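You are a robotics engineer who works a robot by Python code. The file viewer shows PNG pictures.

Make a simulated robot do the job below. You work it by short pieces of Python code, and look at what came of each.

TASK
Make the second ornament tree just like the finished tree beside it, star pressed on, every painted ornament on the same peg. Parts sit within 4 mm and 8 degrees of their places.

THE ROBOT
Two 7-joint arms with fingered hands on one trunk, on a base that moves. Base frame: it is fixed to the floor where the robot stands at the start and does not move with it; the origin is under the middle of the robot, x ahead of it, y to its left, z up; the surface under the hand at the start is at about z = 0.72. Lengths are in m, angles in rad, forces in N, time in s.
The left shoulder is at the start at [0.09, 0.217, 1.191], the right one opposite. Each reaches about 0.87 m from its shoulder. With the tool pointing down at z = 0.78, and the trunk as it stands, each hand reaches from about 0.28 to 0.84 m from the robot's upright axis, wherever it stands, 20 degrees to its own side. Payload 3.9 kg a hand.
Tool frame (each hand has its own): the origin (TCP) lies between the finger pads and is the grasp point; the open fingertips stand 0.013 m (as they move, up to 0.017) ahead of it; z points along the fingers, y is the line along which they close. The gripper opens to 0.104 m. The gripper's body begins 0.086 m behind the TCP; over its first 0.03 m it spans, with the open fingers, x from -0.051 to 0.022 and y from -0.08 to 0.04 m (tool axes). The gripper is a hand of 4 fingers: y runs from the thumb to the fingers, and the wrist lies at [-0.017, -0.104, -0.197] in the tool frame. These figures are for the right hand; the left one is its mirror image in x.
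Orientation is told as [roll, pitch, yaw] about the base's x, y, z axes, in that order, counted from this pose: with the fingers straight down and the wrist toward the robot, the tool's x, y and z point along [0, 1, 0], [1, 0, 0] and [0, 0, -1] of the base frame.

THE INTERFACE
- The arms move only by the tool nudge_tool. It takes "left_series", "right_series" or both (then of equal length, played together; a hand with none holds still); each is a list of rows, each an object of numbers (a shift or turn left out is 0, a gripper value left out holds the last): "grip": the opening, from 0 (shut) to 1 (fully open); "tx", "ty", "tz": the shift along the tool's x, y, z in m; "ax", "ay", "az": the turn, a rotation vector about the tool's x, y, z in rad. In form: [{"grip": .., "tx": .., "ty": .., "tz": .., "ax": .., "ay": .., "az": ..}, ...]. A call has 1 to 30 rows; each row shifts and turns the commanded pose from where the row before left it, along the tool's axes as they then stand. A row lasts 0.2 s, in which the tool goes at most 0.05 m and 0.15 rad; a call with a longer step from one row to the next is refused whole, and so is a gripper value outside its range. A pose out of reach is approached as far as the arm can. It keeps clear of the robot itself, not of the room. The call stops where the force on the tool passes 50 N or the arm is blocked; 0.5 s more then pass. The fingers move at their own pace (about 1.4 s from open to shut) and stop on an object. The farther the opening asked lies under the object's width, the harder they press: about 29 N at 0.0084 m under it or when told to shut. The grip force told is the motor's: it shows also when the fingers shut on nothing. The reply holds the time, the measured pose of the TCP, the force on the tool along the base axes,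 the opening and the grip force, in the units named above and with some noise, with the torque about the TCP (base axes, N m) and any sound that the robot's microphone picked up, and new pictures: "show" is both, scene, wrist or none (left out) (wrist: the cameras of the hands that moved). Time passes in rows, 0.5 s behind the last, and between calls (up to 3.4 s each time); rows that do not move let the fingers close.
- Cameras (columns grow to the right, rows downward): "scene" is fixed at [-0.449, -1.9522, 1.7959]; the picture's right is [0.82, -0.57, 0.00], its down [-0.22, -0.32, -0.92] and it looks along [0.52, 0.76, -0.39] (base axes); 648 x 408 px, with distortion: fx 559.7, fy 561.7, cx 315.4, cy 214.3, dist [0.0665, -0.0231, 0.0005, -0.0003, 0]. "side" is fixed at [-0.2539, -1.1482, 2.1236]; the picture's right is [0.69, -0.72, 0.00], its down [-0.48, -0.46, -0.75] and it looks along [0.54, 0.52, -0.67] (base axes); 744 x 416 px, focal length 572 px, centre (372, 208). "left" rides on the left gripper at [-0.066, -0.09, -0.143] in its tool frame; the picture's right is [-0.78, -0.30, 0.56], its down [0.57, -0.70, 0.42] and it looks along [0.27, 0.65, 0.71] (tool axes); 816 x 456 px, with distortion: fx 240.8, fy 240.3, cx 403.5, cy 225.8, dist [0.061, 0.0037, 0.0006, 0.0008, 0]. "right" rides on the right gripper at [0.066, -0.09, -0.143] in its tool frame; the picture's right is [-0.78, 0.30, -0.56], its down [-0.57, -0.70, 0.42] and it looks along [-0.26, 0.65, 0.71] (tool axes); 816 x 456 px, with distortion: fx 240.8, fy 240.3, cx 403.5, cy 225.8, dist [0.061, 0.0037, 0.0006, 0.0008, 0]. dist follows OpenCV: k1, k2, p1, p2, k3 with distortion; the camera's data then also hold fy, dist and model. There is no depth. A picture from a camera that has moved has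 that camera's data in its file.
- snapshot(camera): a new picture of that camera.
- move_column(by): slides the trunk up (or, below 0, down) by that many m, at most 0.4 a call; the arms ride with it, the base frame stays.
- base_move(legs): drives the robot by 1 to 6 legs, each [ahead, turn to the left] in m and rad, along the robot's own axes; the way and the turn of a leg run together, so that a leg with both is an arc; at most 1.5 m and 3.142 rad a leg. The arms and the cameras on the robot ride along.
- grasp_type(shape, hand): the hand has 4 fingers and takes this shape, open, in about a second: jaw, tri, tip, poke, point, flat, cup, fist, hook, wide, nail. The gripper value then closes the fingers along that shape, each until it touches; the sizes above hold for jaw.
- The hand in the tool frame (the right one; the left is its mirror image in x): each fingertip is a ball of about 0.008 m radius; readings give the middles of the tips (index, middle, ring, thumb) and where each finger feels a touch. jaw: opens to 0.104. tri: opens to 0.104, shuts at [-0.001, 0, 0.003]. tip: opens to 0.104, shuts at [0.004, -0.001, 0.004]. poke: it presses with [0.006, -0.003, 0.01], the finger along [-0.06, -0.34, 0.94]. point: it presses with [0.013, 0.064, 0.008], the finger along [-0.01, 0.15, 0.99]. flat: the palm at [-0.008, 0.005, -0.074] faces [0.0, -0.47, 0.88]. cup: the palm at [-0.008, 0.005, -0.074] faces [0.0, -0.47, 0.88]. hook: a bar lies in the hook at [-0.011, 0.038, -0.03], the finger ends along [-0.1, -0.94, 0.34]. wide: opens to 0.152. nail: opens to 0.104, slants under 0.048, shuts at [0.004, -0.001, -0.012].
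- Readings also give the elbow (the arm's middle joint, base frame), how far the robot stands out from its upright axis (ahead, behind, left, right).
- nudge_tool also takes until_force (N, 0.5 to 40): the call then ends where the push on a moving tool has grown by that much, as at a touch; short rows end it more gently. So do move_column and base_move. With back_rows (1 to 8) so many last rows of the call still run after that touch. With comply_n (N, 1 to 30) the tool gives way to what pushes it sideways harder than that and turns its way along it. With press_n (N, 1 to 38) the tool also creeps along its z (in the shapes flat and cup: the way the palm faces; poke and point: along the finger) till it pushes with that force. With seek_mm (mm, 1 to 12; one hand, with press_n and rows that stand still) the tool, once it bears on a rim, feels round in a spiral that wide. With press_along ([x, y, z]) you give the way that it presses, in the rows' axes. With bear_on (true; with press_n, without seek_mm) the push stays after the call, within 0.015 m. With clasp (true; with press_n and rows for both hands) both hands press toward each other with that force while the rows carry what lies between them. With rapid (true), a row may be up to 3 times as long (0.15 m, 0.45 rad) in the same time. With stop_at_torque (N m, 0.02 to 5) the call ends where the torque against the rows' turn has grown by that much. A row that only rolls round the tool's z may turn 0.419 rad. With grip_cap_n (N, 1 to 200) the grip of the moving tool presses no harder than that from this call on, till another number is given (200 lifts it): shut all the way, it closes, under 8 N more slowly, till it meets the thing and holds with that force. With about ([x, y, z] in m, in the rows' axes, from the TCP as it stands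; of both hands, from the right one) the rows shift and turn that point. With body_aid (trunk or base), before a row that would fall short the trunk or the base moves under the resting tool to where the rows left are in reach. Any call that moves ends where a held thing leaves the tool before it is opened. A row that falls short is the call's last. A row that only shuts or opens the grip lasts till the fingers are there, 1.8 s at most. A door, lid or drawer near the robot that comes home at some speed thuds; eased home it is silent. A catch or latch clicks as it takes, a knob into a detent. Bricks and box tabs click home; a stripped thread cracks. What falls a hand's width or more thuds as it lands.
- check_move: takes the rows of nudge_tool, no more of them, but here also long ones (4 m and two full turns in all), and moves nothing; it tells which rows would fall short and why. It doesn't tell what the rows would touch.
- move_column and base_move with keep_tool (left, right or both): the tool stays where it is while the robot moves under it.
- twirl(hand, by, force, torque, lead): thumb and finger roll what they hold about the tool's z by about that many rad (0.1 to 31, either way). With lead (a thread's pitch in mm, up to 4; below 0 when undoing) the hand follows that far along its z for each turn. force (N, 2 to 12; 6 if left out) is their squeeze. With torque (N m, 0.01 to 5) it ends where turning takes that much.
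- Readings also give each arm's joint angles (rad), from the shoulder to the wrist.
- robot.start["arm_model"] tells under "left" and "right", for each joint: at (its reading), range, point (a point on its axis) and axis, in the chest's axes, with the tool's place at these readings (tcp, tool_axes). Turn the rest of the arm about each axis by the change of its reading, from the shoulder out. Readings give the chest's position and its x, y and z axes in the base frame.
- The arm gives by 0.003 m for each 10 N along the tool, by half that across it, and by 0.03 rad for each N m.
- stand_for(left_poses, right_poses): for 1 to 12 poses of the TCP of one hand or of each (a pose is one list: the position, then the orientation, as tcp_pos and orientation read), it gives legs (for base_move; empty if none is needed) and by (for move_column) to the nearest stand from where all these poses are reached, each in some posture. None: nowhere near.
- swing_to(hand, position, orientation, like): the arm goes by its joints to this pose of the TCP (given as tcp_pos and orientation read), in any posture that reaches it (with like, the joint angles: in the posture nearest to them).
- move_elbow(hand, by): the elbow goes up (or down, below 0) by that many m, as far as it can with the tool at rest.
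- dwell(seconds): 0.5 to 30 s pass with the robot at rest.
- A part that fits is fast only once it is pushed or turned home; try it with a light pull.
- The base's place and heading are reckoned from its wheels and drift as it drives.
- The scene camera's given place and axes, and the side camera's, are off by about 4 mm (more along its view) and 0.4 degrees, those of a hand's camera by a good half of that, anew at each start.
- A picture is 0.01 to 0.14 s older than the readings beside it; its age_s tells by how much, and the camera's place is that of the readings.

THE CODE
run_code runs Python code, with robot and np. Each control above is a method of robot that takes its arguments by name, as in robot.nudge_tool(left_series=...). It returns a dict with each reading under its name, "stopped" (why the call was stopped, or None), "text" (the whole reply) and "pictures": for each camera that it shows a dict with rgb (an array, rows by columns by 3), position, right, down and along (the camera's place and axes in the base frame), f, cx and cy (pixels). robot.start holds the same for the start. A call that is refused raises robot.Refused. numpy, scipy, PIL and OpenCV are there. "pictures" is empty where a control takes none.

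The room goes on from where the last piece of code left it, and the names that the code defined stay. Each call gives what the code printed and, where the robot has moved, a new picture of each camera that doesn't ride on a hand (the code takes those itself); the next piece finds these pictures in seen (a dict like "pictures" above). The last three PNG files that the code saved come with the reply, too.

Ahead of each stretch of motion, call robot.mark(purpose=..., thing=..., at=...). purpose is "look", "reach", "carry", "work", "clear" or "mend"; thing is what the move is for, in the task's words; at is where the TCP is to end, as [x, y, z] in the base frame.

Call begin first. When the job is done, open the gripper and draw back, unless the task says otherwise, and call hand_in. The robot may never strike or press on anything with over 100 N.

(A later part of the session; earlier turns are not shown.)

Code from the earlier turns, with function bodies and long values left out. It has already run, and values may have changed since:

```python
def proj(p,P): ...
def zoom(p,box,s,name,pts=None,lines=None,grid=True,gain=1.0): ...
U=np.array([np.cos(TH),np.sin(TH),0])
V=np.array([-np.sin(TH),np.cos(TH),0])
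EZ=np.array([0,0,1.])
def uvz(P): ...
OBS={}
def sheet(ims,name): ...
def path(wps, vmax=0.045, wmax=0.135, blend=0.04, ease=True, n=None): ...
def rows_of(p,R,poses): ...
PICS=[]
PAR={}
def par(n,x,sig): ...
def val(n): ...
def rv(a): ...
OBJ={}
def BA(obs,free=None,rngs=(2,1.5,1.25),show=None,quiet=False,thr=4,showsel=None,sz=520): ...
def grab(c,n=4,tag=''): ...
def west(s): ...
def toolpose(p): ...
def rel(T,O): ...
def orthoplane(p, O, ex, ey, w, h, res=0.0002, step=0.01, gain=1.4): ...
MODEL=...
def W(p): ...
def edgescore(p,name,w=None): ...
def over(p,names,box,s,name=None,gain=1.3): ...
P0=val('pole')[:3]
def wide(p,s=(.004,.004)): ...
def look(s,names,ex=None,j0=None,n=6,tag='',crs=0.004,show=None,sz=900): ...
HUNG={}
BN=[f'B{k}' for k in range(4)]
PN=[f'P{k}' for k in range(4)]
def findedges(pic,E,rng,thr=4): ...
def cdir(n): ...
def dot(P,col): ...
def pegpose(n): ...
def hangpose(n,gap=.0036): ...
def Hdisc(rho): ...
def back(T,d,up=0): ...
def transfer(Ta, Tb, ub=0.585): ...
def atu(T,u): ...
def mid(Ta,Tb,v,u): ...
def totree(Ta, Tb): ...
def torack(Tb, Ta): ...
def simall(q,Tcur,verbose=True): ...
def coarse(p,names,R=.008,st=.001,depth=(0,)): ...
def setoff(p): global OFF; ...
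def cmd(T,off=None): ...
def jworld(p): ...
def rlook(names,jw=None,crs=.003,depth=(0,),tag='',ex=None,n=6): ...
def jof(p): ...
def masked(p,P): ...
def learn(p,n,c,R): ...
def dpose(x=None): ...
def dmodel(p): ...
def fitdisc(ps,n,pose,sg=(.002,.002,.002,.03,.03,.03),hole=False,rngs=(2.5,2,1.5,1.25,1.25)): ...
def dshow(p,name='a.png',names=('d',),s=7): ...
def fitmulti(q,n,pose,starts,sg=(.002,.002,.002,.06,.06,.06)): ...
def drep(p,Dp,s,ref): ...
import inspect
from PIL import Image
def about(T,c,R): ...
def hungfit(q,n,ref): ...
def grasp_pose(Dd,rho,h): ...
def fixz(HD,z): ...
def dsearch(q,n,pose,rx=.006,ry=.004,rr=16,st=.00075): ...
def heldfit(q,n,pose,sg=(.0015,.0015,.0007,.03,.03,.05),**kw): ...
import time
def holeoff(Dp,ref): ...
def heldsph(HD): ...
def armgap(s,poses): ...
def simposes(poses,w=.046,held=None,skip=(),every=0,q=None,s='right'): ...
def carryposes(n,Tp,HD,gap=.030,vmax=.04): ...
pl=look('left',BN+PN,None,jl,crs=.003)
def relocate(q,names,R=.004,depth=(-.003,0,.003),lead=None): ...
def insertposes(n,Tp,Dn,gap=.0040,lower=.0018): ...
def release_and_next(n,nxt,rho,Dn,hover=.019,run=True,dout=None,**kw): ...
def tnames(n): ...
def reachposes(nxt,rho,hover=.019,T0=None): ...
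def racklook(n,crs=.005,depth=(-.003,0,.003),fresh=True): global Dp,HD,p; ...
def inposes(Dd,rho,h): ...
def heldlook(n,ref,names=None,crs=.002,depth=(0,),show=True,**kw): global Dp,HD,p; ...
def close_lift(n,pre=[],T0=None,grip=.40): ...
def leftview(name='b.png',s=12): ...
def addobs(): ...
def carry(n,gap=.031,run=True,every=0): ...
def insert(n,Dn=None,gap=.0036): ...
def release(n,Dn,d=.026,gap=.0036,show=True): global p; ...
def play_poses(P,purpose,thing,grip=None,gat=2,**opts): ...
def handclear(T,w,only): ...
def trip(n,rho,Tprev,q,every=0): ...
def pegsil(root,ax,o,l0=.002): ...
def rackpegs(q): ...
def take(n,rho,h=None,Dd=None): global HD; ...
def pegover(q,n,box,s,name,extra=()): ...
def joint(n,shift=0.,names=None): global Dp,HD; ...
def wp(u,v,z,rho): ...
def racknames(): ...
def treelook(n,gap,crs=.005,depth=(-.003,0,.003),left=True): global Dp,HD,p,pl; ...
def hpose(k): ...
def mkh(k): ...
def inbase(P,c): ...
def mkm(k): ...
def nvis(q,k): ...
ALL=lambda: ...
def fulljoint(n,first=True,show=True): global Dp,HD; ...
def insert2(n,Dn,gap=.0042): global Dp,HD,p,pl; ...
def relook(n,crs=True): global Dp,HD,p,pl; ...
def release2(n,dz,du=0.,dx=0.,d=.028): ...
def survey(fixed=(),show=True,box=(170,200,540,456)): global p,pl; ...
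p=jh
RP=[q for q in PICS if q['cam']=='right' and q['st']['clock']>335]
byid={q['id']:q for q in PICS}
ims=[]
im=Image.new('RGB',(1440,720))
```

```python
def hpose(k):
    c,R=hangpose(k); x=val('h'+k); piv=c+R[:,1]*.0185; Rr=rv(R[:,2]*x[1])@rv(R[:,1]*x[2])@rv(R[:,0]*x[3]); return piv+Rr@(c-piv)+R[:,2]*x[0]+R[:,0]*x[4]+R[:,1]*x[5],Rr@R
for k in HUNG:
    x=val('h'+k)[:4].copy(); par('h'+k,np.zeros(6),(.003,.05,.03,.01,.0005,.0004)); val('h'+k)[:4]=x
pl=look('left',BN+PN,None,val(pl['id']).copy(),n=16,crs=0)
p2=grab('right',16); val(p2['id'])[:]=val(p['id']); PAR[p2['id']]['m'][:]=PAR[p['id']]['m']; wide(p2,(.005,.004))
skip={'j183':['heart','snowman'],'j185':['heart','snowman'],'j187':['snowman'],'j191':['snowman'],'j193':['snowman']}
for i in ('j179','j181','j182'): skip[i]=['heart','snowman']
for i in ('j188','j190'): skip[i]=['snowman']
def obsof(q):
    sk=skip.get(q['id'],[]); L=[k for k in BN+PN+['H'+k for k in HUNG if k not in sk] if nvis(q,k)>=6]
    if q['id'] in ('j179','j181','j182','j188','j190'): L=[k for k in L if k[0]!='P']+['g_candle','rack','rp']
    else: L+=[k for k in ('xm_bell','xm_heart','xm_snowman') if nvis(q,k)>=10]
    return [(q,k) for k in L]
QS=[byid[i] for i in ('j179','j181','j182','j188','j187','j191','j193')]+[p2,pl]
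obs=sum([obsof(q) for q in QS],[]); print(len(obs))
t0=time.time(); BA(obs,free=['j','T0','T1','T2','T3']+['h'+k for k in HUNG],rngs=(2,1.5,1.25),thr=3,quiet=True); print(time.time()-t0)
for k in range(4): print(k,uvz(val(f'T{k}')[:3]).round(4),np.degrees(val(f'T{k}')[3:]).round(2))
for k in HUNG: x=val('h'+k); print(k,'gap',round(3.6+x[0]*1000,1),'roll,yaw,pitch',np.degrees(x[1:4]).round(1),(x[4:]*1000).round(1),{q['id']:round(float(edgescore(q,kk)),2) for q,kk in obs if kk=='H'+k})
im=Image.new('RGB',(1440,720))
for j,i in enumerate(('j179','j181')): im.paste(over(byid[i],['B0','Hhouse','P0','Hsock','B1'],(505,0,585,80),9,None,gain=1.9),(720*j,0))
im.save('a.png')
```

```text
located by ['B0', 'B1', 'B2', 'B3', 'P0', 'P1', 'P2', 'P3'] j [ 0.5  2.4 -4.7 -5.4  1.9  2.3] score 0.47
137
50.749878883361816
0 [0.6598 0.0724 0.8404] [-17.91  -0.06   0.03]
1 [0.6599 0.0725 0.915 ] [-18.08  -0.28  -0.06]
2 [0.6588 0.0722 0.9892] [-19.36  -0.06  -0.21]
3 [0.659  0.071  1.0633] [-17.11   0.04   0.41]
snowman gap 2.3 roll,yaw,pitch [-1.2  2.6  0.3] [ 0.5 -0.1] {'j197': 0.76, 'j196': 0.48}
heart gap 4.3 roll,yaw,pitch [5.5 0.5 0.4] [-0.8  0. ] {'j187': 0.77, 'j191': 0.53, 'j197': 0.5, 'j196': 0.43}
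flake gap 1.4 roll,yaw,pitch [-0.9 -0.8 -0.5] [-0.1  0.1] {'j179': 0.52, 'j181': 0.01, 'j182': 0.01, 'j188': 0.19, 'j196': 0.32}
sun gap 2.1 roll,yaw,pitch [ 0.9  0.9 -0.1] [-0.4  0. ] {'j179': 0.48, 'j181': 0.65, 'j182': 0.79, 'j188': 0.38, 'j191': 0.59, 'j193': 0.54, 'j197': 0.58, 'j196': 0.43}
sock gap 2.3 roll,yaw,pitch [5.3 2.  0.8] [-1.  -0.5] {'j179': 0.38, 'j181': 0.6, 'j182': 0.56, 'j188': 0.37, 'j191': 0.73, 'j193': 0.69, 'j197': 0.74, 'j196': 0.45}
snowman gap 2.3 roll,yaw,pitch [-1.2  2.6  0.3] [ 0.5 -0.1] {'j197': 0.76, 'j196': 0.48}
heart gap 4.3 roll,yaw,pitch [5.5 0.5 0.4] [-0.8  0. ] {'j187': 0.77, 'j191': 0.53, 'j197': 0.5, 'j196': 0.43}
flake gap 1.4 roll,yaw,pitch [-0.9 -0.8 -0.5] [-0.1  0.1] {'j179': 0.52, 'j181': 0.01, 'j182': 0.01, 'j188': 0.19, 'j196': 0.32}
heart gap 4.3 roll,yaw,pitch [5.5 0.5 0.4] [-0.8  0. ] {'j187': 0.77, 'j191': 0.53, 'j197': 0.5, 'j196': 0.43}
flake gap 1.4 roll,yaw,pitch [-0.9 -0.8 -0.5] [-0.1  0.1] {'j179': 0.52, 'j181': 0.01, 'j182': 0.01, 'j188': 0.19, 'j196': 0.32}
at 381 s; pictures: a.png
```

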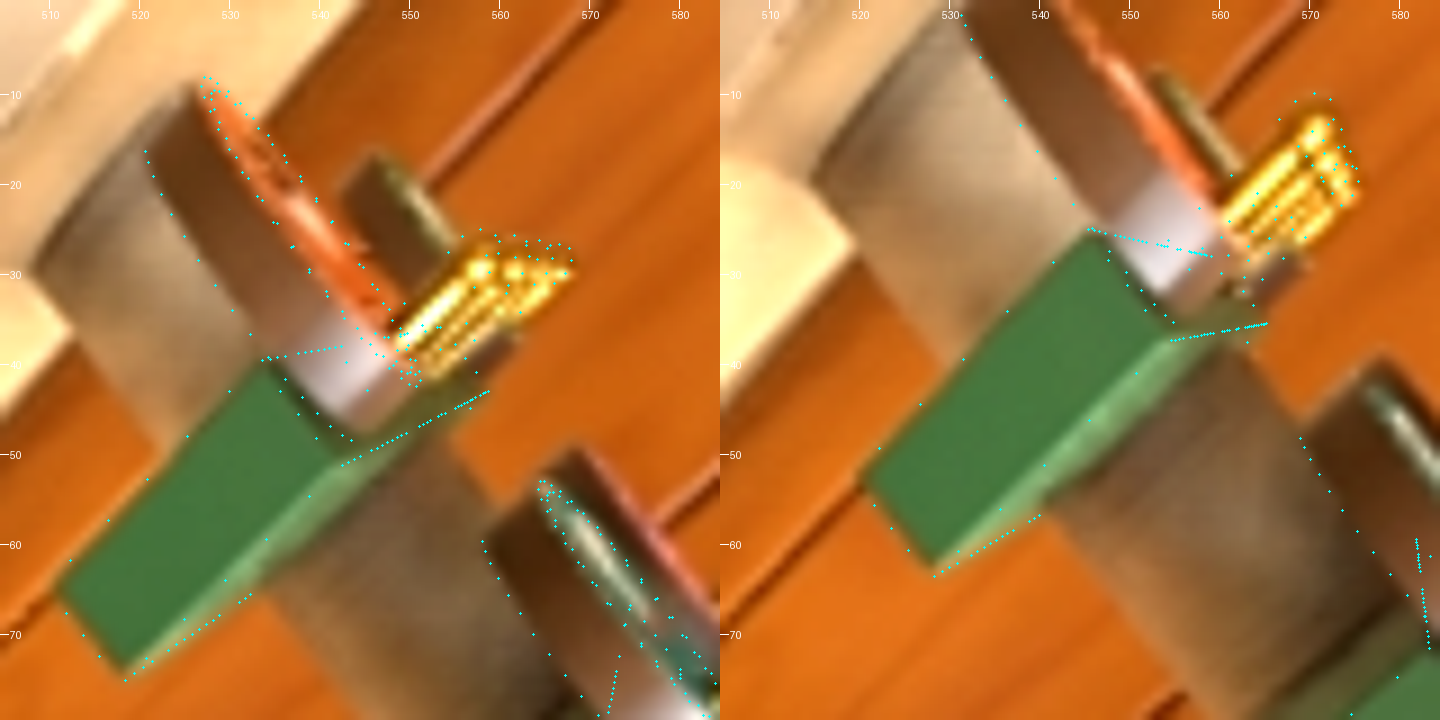

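```python
for k in list(MODEL): x=val('h'+k); print(k,'gap',round(3.6+x[0]*1000,1),'roll,yaw,pitch',np.degrees(x[1:4]).round(1),(x[4:]*1000).round(1),'centre off',(rel(hangpose(k),hpose(k))[0]*1000).round(1),{q['id']:round(float(edgescore(q,kk)),2) for q,kk in obs if kk=='H'+k})
over(pl,BN+PN+['H'+k for k in MODEL],(310,85,535,245),6.5,'b.png')
zoom(W(pl),(310,85,535,245),6.5,'c.png',gain=1.6)
```

```text
bell gap 1.8 roll,yaw,pitch [2.2 1.3 0.4] [0.2 0.2] centre off [ 0.9  0.3 -1.9] {'j179': 0.3, 'j181': 0.11, 'j188': 0.37, 'j187': 0.73, 'j191': 0.26, 'j193': 0.59, 'j196': 0.39}
heart gap 4.3 roll,yaw,pitch [5.5 0.5 0.4] [-0.8  0. ] centre off [0.9 0.1 0.6] {'j187': 0.77, 'j191': 0.53, 'j197': 0.5, 'j196': 0.43}
snowman gap 2.3 roll,yaw,pitch [-1.2  2.6  0.3] [ 0.5 -0.1] centre off [ 0.1 -0.1 -1.4] {'j197': 0.76, 'j196': 0.48}
house gap 0.5 roll,yaw,pitch [ 3.6  1.8 -1.2] [-0.2 -0.2] centre off [ 1.  -0.1 -2.7] {'j179': 0.28, 'j181': 0.39, 'j182': 0.27, 'j191': 0.64, 'j193': 0.63, 'j197': 0.65, 'j196': 0.35}
flake gap 1.4 roll,yaw,pitch [-0.9 -0.8 -0.5] [-0.1  0.1] centre off [-0.4  0.1 -2. ] {'j179': 0.52, 'j181': 0.01, 'j182': 0.01, 'j188': 0.19, 'j196': 0.32}
pig gap 4.8 roll,yaw,pitch [-3.5 -0.9 -0. ] [ 0.3 -0.3] centre off [-0.8 -0.3  1.2] {'j179': 0.53, 'j181': 0.0, 'j182': 0.0, 'j187': 0.55, 'j193': 0.43, 'j196': 0.42}
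sock gap 2.3 roll,yaw,pitch [5.3 2.  0.8] [-1.  -0.5] centre off [ 0.7 -0.4 -1.5] {'j179': 0.38, 'j181': 0.6, 'j182': 0.56, 'j188': 0.37, 'j191': 0.73, 'j193': 0.69, 'j197': 0.74, 'j196': 0.45}
tree gap 1.7 roll,yaw,pitch [0.2 1.2 0.1] [ 0.  -0.2] centre off [ 0.1 -0.2 -1.9] {'j179': 0.25, 'j181': 0.42, 'j182': 0.42, 'j188': 0.07, 'j187': 0.68, 'j191': 0.73, 'j193': 0.48, 'j197': 0.74, 'j196': 0.68}
moon gap 1.3 roll,yaw,pitch [ 4.5  0.6 -0.2] [-0.9 -0.3] centre off [ 0.6 -0.3 -2.3] {'j179': 0.86, 'j181': 0.42, 'j182': 0.41, 'j188': 0.79, 'j191': 0.69, 'j193': 0.62, 'j197': 0.7, 'j196': 0.51}
sun gap 2.1 roll,yaw,pitch [ 0.9  0.9 -0.1] [-0.4  0. ] centre off [-0.1  0.  -1.4] {'j179': 0.48, 'j181': 0.65, 'j182': 0.79, 'j188': 0.38, 'j191': 0.59, 'j193': 0.54, 'j197': 0.58, 'j196': 0.43}
at 381 s; pictures: b.png, c.png
```

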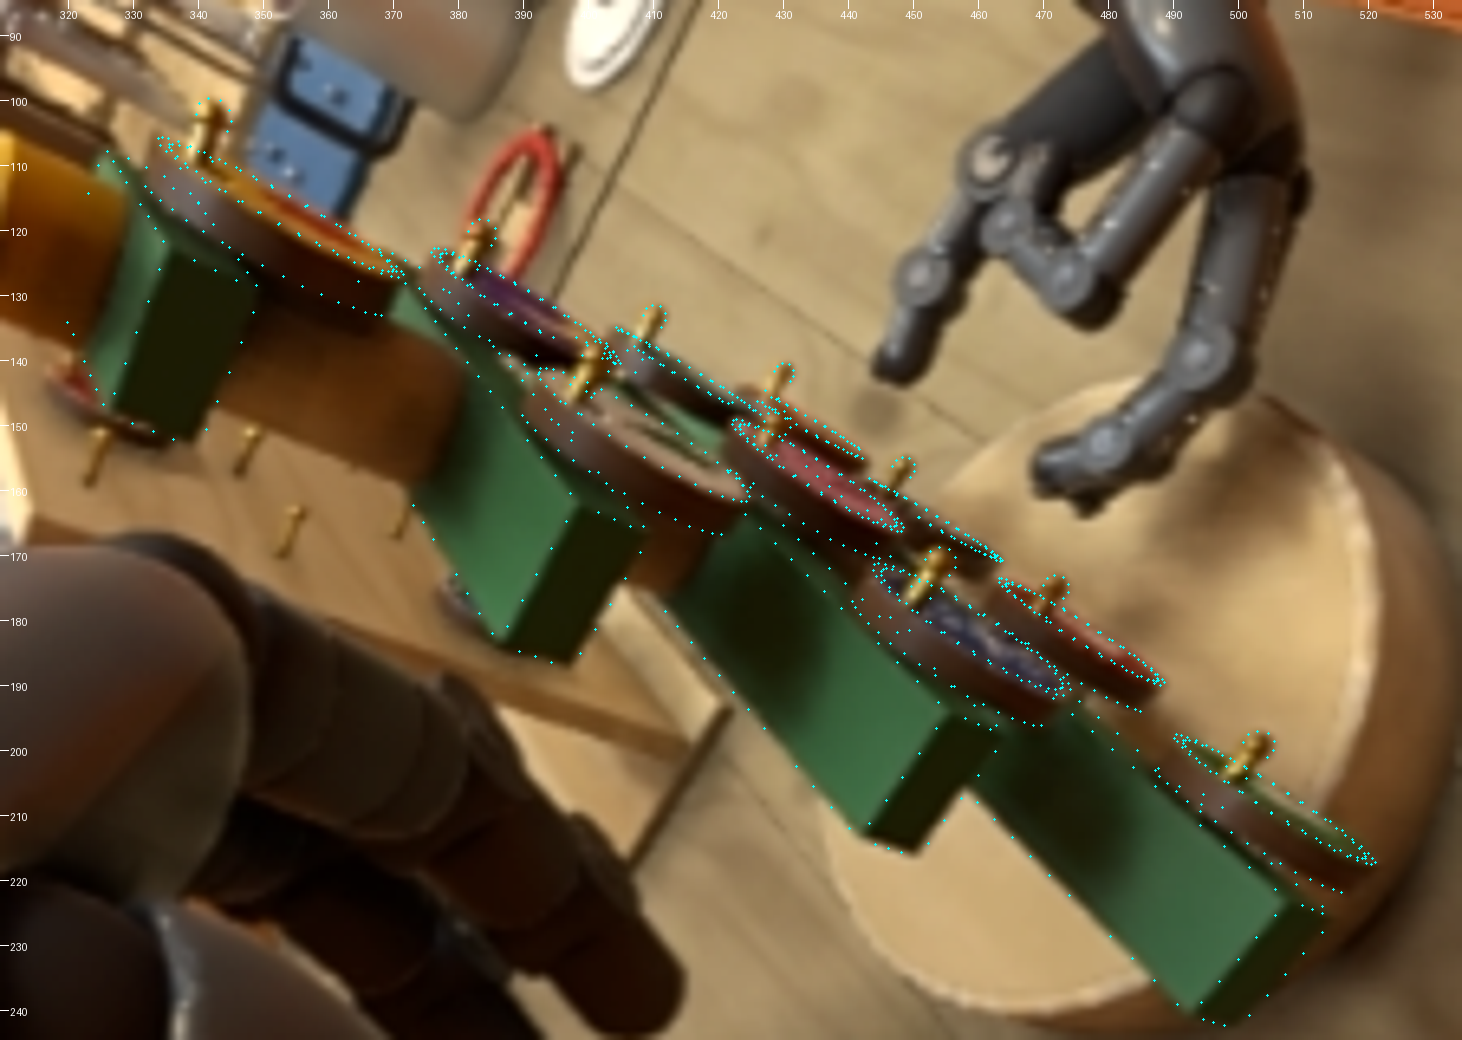

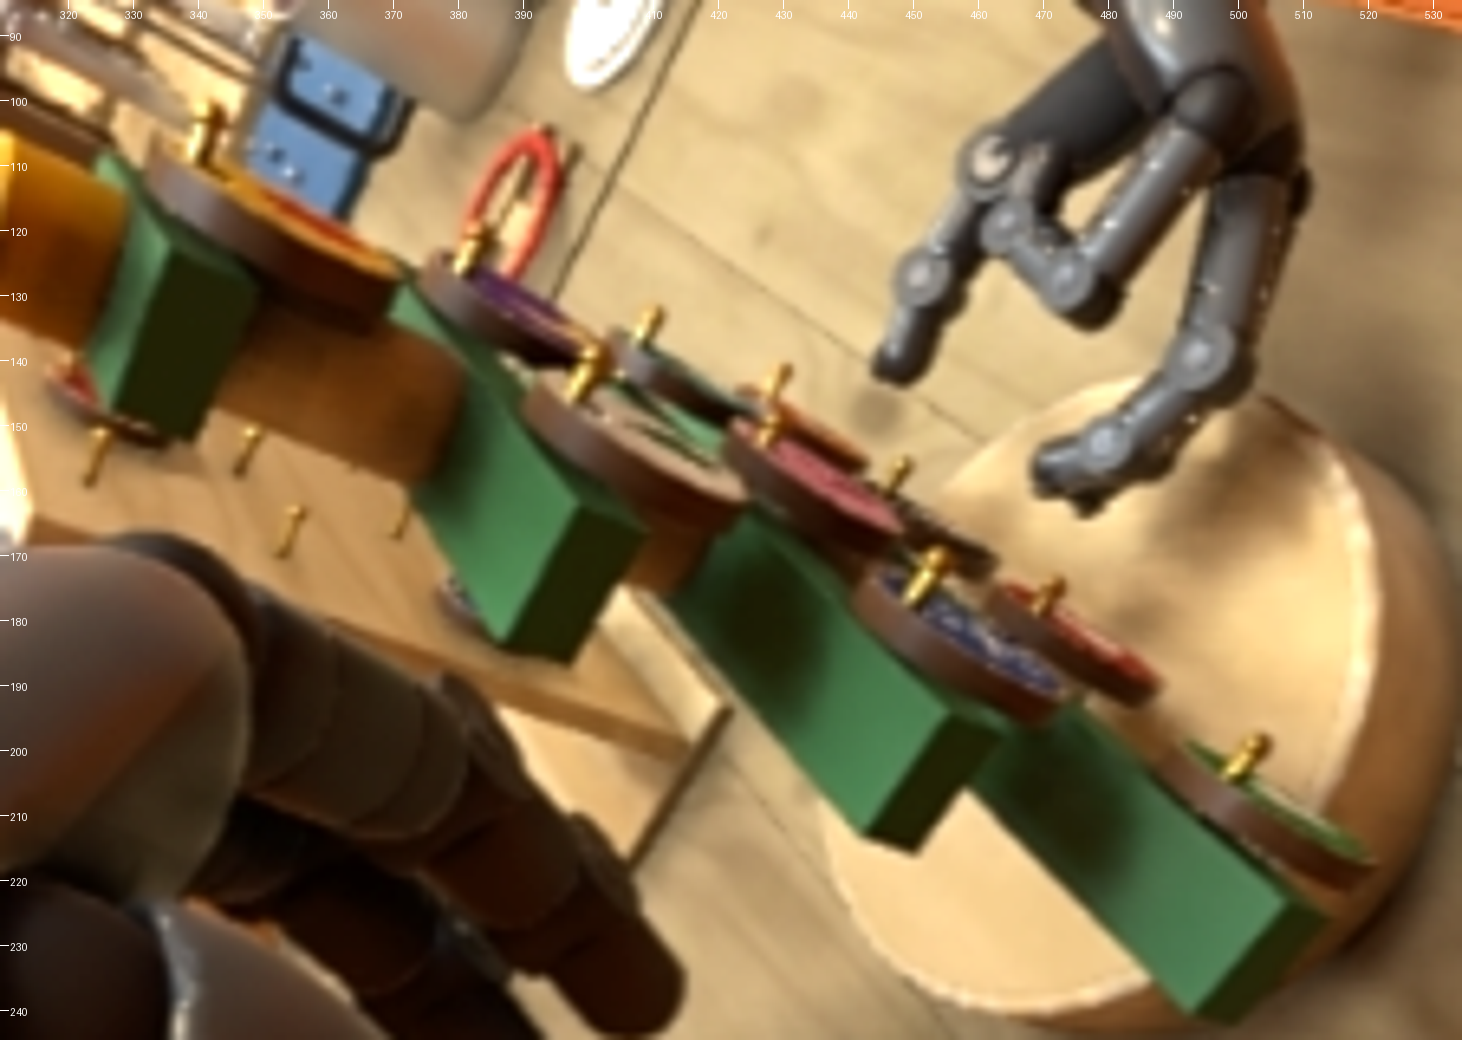

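```python
print(OBJ['mtree'][0],[ (k,val(k).round(4)) for k in OBJ['mtree'][0]]); print([(k,val(k).round(4)) for k in OBJ['mstar'][0]])
print({k:OBS[k][1].round(4) for k in ('mb0','mb1','mb2','mb3','mstar','nstar')})
T0=toolpose(p); print(uvz(T0[0]))
for tgt in [(.50,-.06,.92,160),(.50,-.10,.95,150),(.48,-.02,.90,165)]:
    w=[T0,(T0[0]-U*.035+EZ*.012,T0[1]),wp(*tgt)]
    P=[cmd(T) for T in path(w,vmax=.04,blend=.03)]; simposes(P,w=.09); print(robot.check_move(right_series=rows_of(*west('right'),P))['text'].split('\n')[0],armgap('right',P))
```

```text
['mtree'] [('mtree', array([ 0.9   , -0.154 ,  0.8401, -0.2066,  0.0745]))]
[('mstar', array([ 0.8991, -0.1542,  1.0651, -0.2086, -0.0013, -0.0064])), ('sdim', array([0.0415, 0.0176, 0.012 , 0.0583, 0.0159, 0.021 ]))]
{'mb0': array([0.905 , 0.123 , 0.8345]), 'mb1': array([0.905 , 0.123 , 0.9085]), 'mb2': array([0.905 , 0.123 , 0.9825]), 'mb3': array([0.905 , 0.123 , 1.0565]), 'mstar': array([0.905, 0.123, 1.13 ]), 'nstar': array([0.66 , 0.072, 1.115])}
[0.5969 0.0305 0.8158]
 n 7 arm (0.074, 'table', 11, 0) hand (0.022, 'base2', 5, 0) held (9,) table 0.05 jm (0.22, 4, 6) err 0.0 dq 0.13 q [ 0.48  1.15 -1.41  2.29 -1.   -0.73  0.  ] elb [ 0.22 -0.47  1.05]
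every row is in reach 0.278
 n 8 arm (0.075, 'table', 11, 0) hand (0.023, 'base2', 5, 0) held (9,) table 0.051 jm (0.05, 4, 7) err 0.0 dq 0.14 q [ 0.54  1.36 -1.42  2.46 -0.8  -0.73 -0.19] elb [ 0.21 -0.49  1.11]
every row is in reach 0.279
 n 6 arm (0.075, 'table', 11, 0) hand (0.023, 'base2', 5, 0) held (9,) table 0.051 jm (0.31, 4, 5) err 0.0 dq 0.14 q [ 0.43  0.97 -1.45  2.2  -1.11 -0.79  0.05] elb [ 0.22 -0.44  1.01]
every row is in reach 0.279
at 381 s; pictures: scene, side
```

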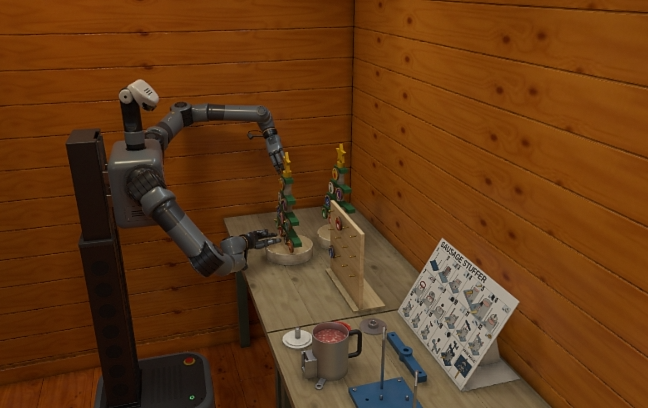

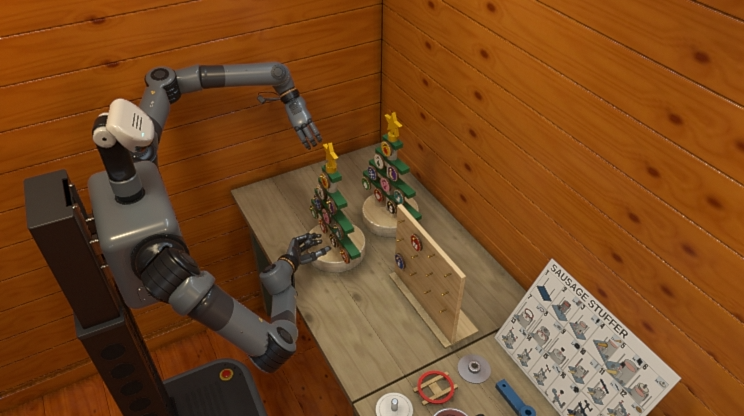

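```python
print(val('pole'),val('pole2'))
ims=[]
for i in ('j15','j21','j38'):
    q=byid[i]; w=W(q); uv=proj(w,np.array([[P0[0],P0[1],1.075]]))[0]; u,v=int(np.clip(uv[0]-55,0,706)),int(np.clip(uv[1]-55,0,346)); ims.append(zoom(w,(u,v,u+110,v+110),4.6,None,gain=1.5))
im=Image.new('RGB',(506*3,506))
for j,a in enumerate(ims): im.paste(a,(506*j,0))
im.save('c.png')
```

```text
[ 0.6509 -0.1298  1.0813 -0.3376  0.0116  0.3137] [ 0.6535 -0.1295 -0.3729]
at 381 s; pictures: c.png
```

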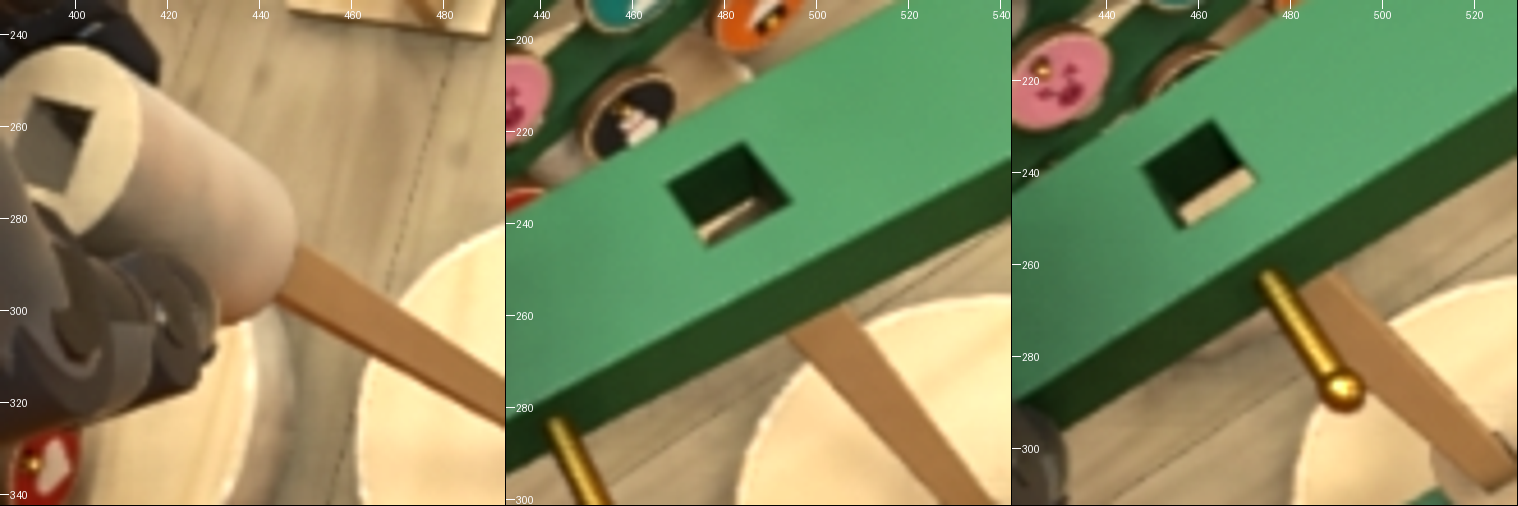

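```python
import re
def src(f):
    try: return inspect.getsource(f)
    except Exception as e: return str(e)
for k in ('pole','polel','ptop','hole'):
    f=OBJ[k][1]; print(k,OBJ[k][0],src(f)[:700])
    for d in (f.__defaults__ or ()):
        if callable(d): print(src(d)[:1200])
print(val('hole'),PAR['pole']['s'],val('sp1'),val('b4'))
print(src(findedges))
```

```text
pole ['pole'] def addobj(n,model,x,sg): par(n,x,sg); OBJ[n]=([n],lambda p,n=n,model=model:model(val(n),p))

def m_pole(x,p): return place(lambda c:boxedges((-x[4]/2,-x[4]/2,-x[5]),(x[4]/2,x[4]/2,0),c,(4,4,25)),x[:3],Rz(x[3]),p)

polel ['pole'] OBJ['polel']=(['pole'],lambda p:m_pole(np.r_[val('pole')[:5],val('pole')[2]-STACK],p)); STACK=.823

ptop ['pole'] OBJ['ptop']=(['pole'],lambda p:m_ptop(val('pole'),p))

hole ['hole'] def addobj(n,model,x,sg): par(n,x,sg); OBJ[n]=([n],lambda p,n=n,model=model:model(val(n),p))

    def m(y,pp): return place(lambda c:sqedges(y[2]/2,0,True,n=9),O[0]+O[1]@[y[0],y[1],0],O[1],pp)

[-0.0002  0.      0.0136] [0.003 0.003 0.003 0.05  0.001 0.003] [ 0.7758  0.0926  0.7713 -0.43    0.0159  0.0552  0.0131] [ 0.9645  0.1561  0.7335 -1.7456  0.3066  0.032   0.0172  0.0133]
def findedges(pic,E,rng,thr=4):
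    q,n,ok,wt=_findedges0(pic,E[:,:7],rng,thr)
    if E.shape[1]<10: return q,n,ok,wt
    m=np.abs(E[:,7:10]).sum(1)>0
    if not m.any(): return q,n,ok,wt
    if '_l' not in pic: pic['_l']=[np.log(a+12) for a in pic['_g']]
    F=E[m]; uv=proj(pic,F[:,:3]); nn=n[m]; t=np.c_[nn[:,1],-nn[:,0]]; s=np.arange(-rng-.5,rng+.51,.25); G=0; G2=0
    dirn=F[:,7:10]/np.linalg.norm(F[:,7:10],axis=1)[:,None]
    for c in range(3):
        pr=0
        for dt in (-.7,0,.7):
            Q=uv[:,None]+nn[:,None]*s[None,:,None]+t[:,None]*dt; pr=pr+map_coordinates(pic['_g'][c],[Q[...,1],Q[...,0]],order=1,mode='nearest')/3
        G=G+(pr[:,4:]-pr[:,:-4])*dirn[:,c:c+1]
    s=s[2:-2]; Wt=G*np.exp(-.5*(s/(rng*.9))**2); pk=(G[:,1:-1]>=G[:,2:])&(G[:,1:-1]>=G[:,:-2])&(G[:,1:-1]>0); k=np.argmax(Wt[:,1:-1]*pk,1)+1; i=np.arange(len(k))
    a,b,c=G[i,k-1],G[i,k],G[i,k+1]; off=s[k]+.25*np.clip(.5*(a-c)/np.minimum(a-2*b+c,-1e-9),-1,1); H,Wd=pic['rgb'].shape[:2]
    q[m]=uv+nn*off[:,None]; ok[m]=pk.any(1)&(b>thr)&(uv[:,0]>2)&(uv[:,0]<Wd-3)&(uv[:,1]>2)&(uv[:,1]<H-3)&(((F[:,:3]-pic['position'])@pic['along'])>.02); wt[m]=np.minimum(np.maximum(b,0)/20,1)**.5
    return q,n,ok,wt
at 381 s; pictures: none, as the robot has not moved
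```

```python
EARLY=[q for q in PICS if 'st' in q and q['cam'] in('left','right') and q['st']['clock']<200]
def stackat(t): return .767 if t<29 else .823 if t<50 else .841 if t<69 else .897 if t<90 else .915 if t<119 else .971 if t<138 else .990 if t<170 else 1.046
cand=[]
for q in EARLY:
    STACK=stackat(q['st']['clock']); w=W(q); d=w['position']-np.r_[P0[:2],(STACK+1.081)/2]; az=np.degrees(np.arctan2(d[1],d[0])-val('pole')[3])%90
    nv=nvis(q,'polel')
    if nv>=20: cand.append(q); print(q['id'],q['cam'][0],q['st']['clock'],q.get('tag',''),nv,'dist',np.linalg.norm(d).round(3),'az',round(az),'el',round(np.degrees(np.arctan2(d[2],np.hypot(*d[:2])))),'score',round(edgescore(q,'polel'),2))
```

```text
j3 l 0.0 start 99 dist 0.527 az 66 el 68 score 0.75
j4 r 0.0 start 99 dist 0.536 az 53 el 49 score 0.7
j5 l 3.0 A 99 dist 0.496 az 86 el 80 score 0.69
j15 l 27.1 hover sp1 99 dist 0.368 az 80 el 72 score 0.57
j17 l 29.6 in sp1 97 dist 0.305 az 80 el 69 score 0.35
j18 l 33.7 down sp1 47 dist 0.097 az 25 el 8 score 0.25
j21 l 48.0 hover b4 70 dist 0.317 az 3 el 74 score 0.67
j24 l 49.0 level b4 99 dist 0.318 az 74 el 73 score 0.53
j25 l 51.2 in b4 99 dist 0.277 az 75 el 71 score 0.27
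j26 l 55.3 seat b4 49 dist 0.094 az 75 el 18 score 0.19
j29 l 66.5 hover sp2 99 dist 0.337 az 38 el 71 score 0.54
j32 l 67.4 hover 99 dist 0.332 az 39 el 69 score 0.55
j34 l 69.8 in sp2 97 dist 0.278 az 36 el 66 score 0.32
j35 l 73.2 down sp2 66 dist 0.109 az 75 el 28 score 0.04
j38 l 88.9 hover 99 dist 0.283 az 13 el 71 score 0.38
j40 l 90.5 in b3 99 dist 0.263 az 9 el 69 score 0.39
j41 l 92.6 in b3 99 dist 0.238 az 11 el 67 score 0.21
j42 l 96.0 seat b3 79 dist 0.109 az 10 el 33 score 0.36
j52 l 114.7  99 dist 0.386 az 7 el 18 score 0.24
j54 l 117.0 hover 99 dist 0.292 az 53 el 62 score 0.58
j56 l 119.8  99 dist 0.234 az 49 el 55 score 0.27
j57 l 124.3  99 dist 0.13 az 71 el 39 score 0.26
j61 r 136.2 hover b2 99 dist 0.244 az 83 el 67 score 0.49
j62 l 136.2  99 dist 0.362 az 7 el 14 score 0.52
j63 r 138.6 in b2 70 dist 0.205 az 87 el 63 score 0.45
j64 r 141.8 seat b2 70 dist 0.133 az 87 el 45 score 0.51
j81 l 166.4  80 dist 0.39 az 21 el 14 score 0.54
j83 l 168.8 hover 83 dist 0.256 az 40 el 56 score 0.71
j85 l 171.3  97 dist 0.206 az 42 el 45 score 0.06
j88 l 189.2 hover 45 dist 0.215 az 40 el 57 score 0.31
j91 l 190.7  99 dist 0.209 az 34 el 58 score 0.08
j92 l 192.1  99 dist 0.201 az 35 el 57 score 0.09
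j93 l 194.5  99 dist 0.174 az 35 el 50 score 0.22
at 381 s; pictures: none, as the robot has not moved
```

```python
ids=('j18','j26','j35','j42','j57','j64')
im=Image.new('RGB',(1530,1020))
for j,i in enumerate(ids):
    q=byid[i]; w=W(q); STACK=stackat(q['st']['clock']); uv=proj(w,np.array([[P0[0],P0[1],min(max(w['position'][2]-.04,STACK+.03),1.07)]]))[0]
    u,v=int(np.clip(uv[0]-150,0,516)),int(np.clip(uv[1]-150,0,156)); im.paste(over(q,['polel'],(u,v,u+300,v+300),1.7,None,gain=1.4),(510*(j%3),510*(j//3)))
im.save('c.png')
im=Image.new('RGB',(1500,750))
for j,i in enumerate(('j5','j18')):
    q=byid[i]; w=W(q); im.paste(orthoplane(w,np.r_[P0[:2],.767],-V,U,.225,.225,res=.0003,step=.05,gain=1.1),(750*j,0))
im.save('b.png')
```

```text
at 381 s; pictures: c.png, b.png
```

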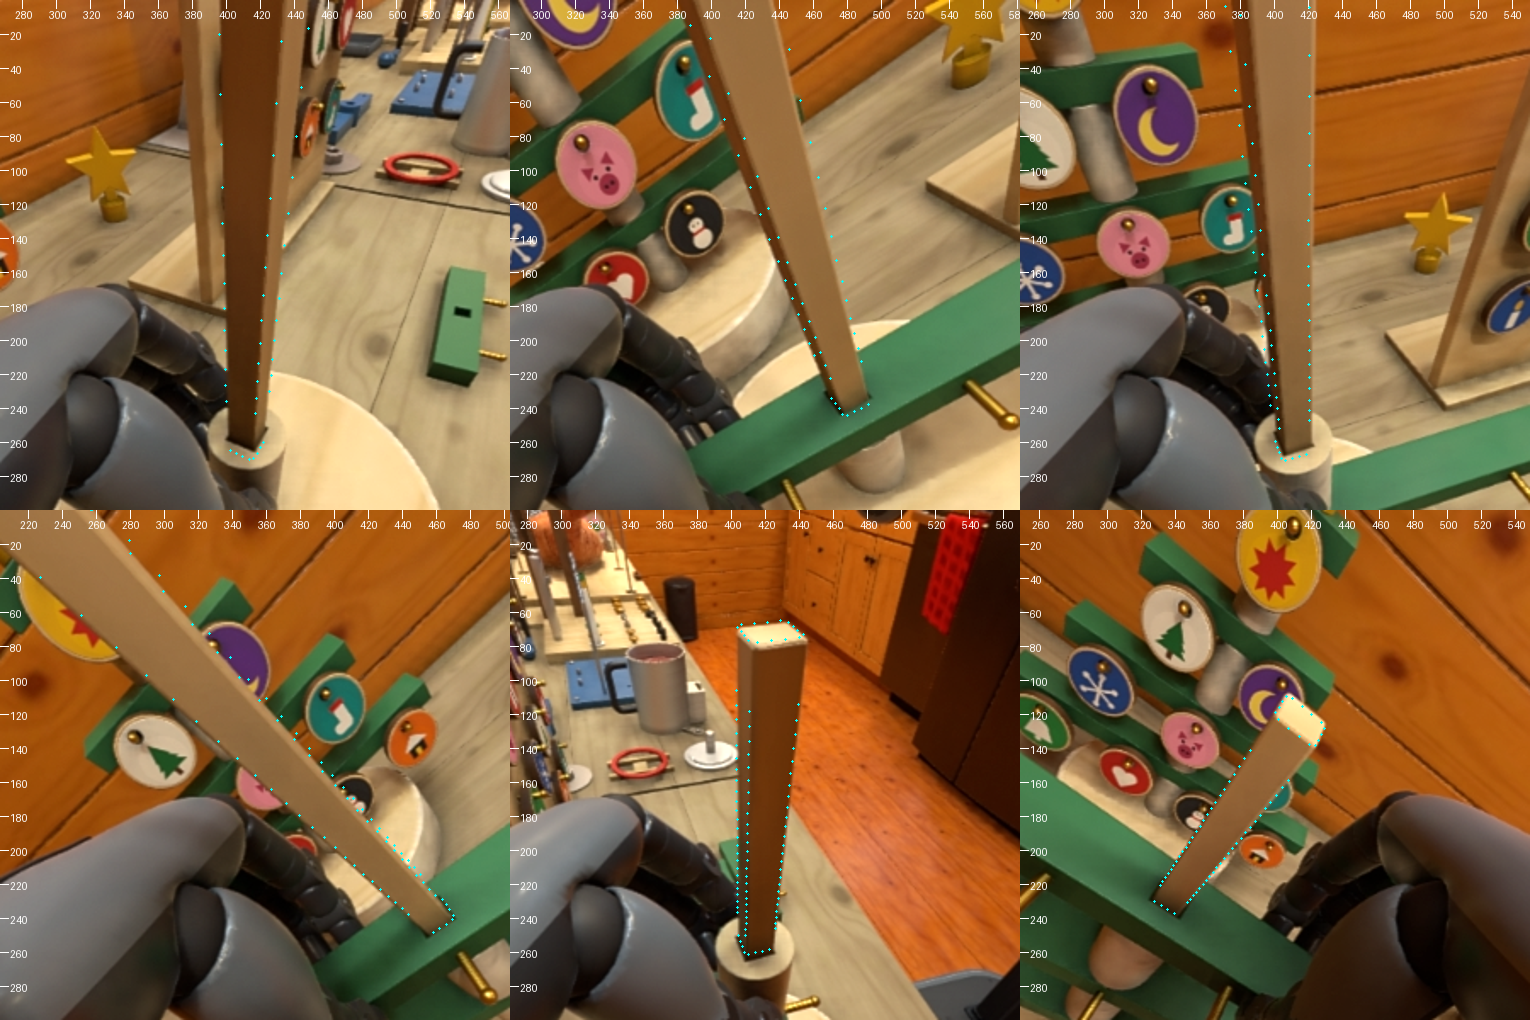

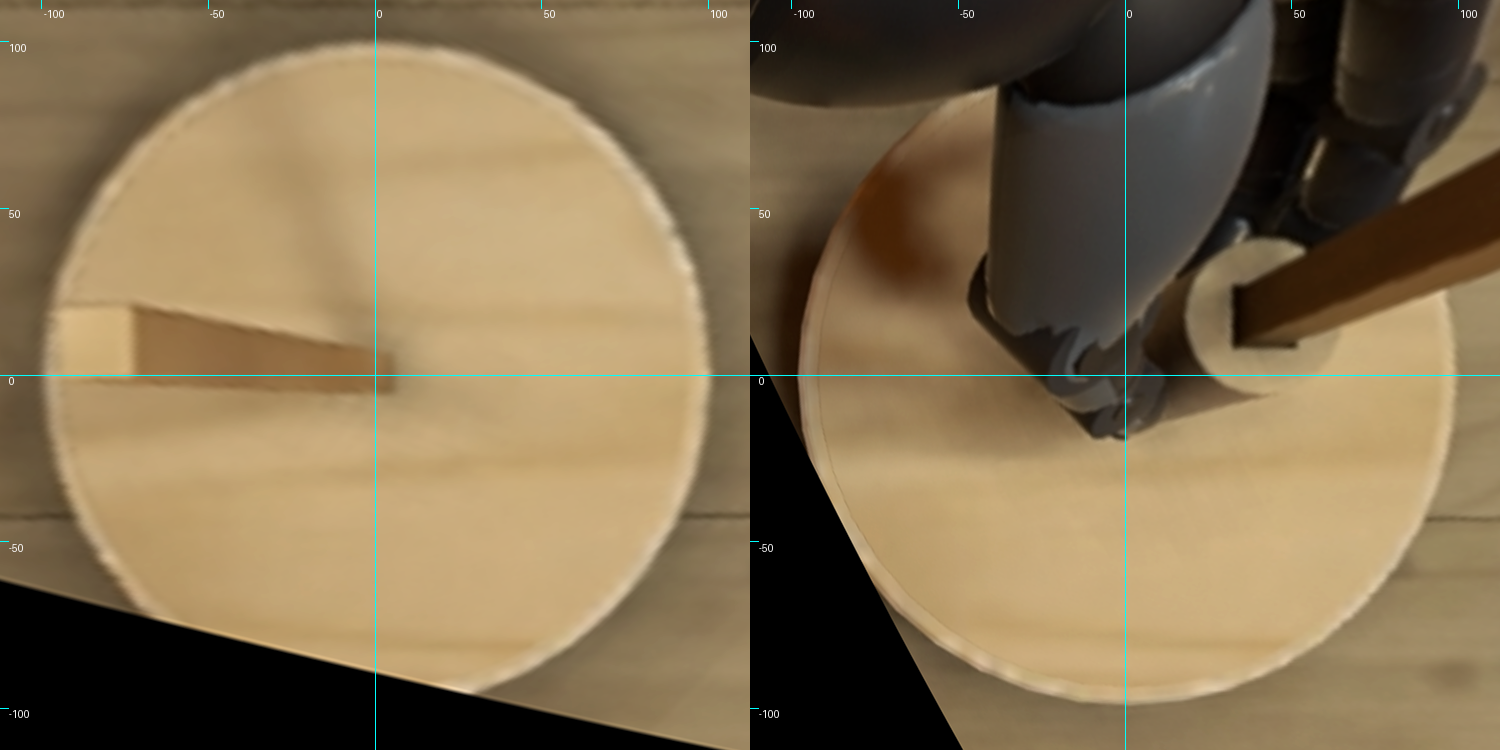

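```python
from PIL import Image
for c in ['right','left','side']:
    r=robot.snapshot(camera=c)
    im=r['pictures'][c]['rgb']
    Image.fromarray(np.asarray(im).astype(np.uint8)).resize((im.shape[1]*2,im.shape[0]*2),Image.LANCZOS).save(f'now_{c}.png')
print(r['text'][:1500])
```

```text
taken
at 381 s; pictures: now_right.png, now_left.png, now_side.png
```

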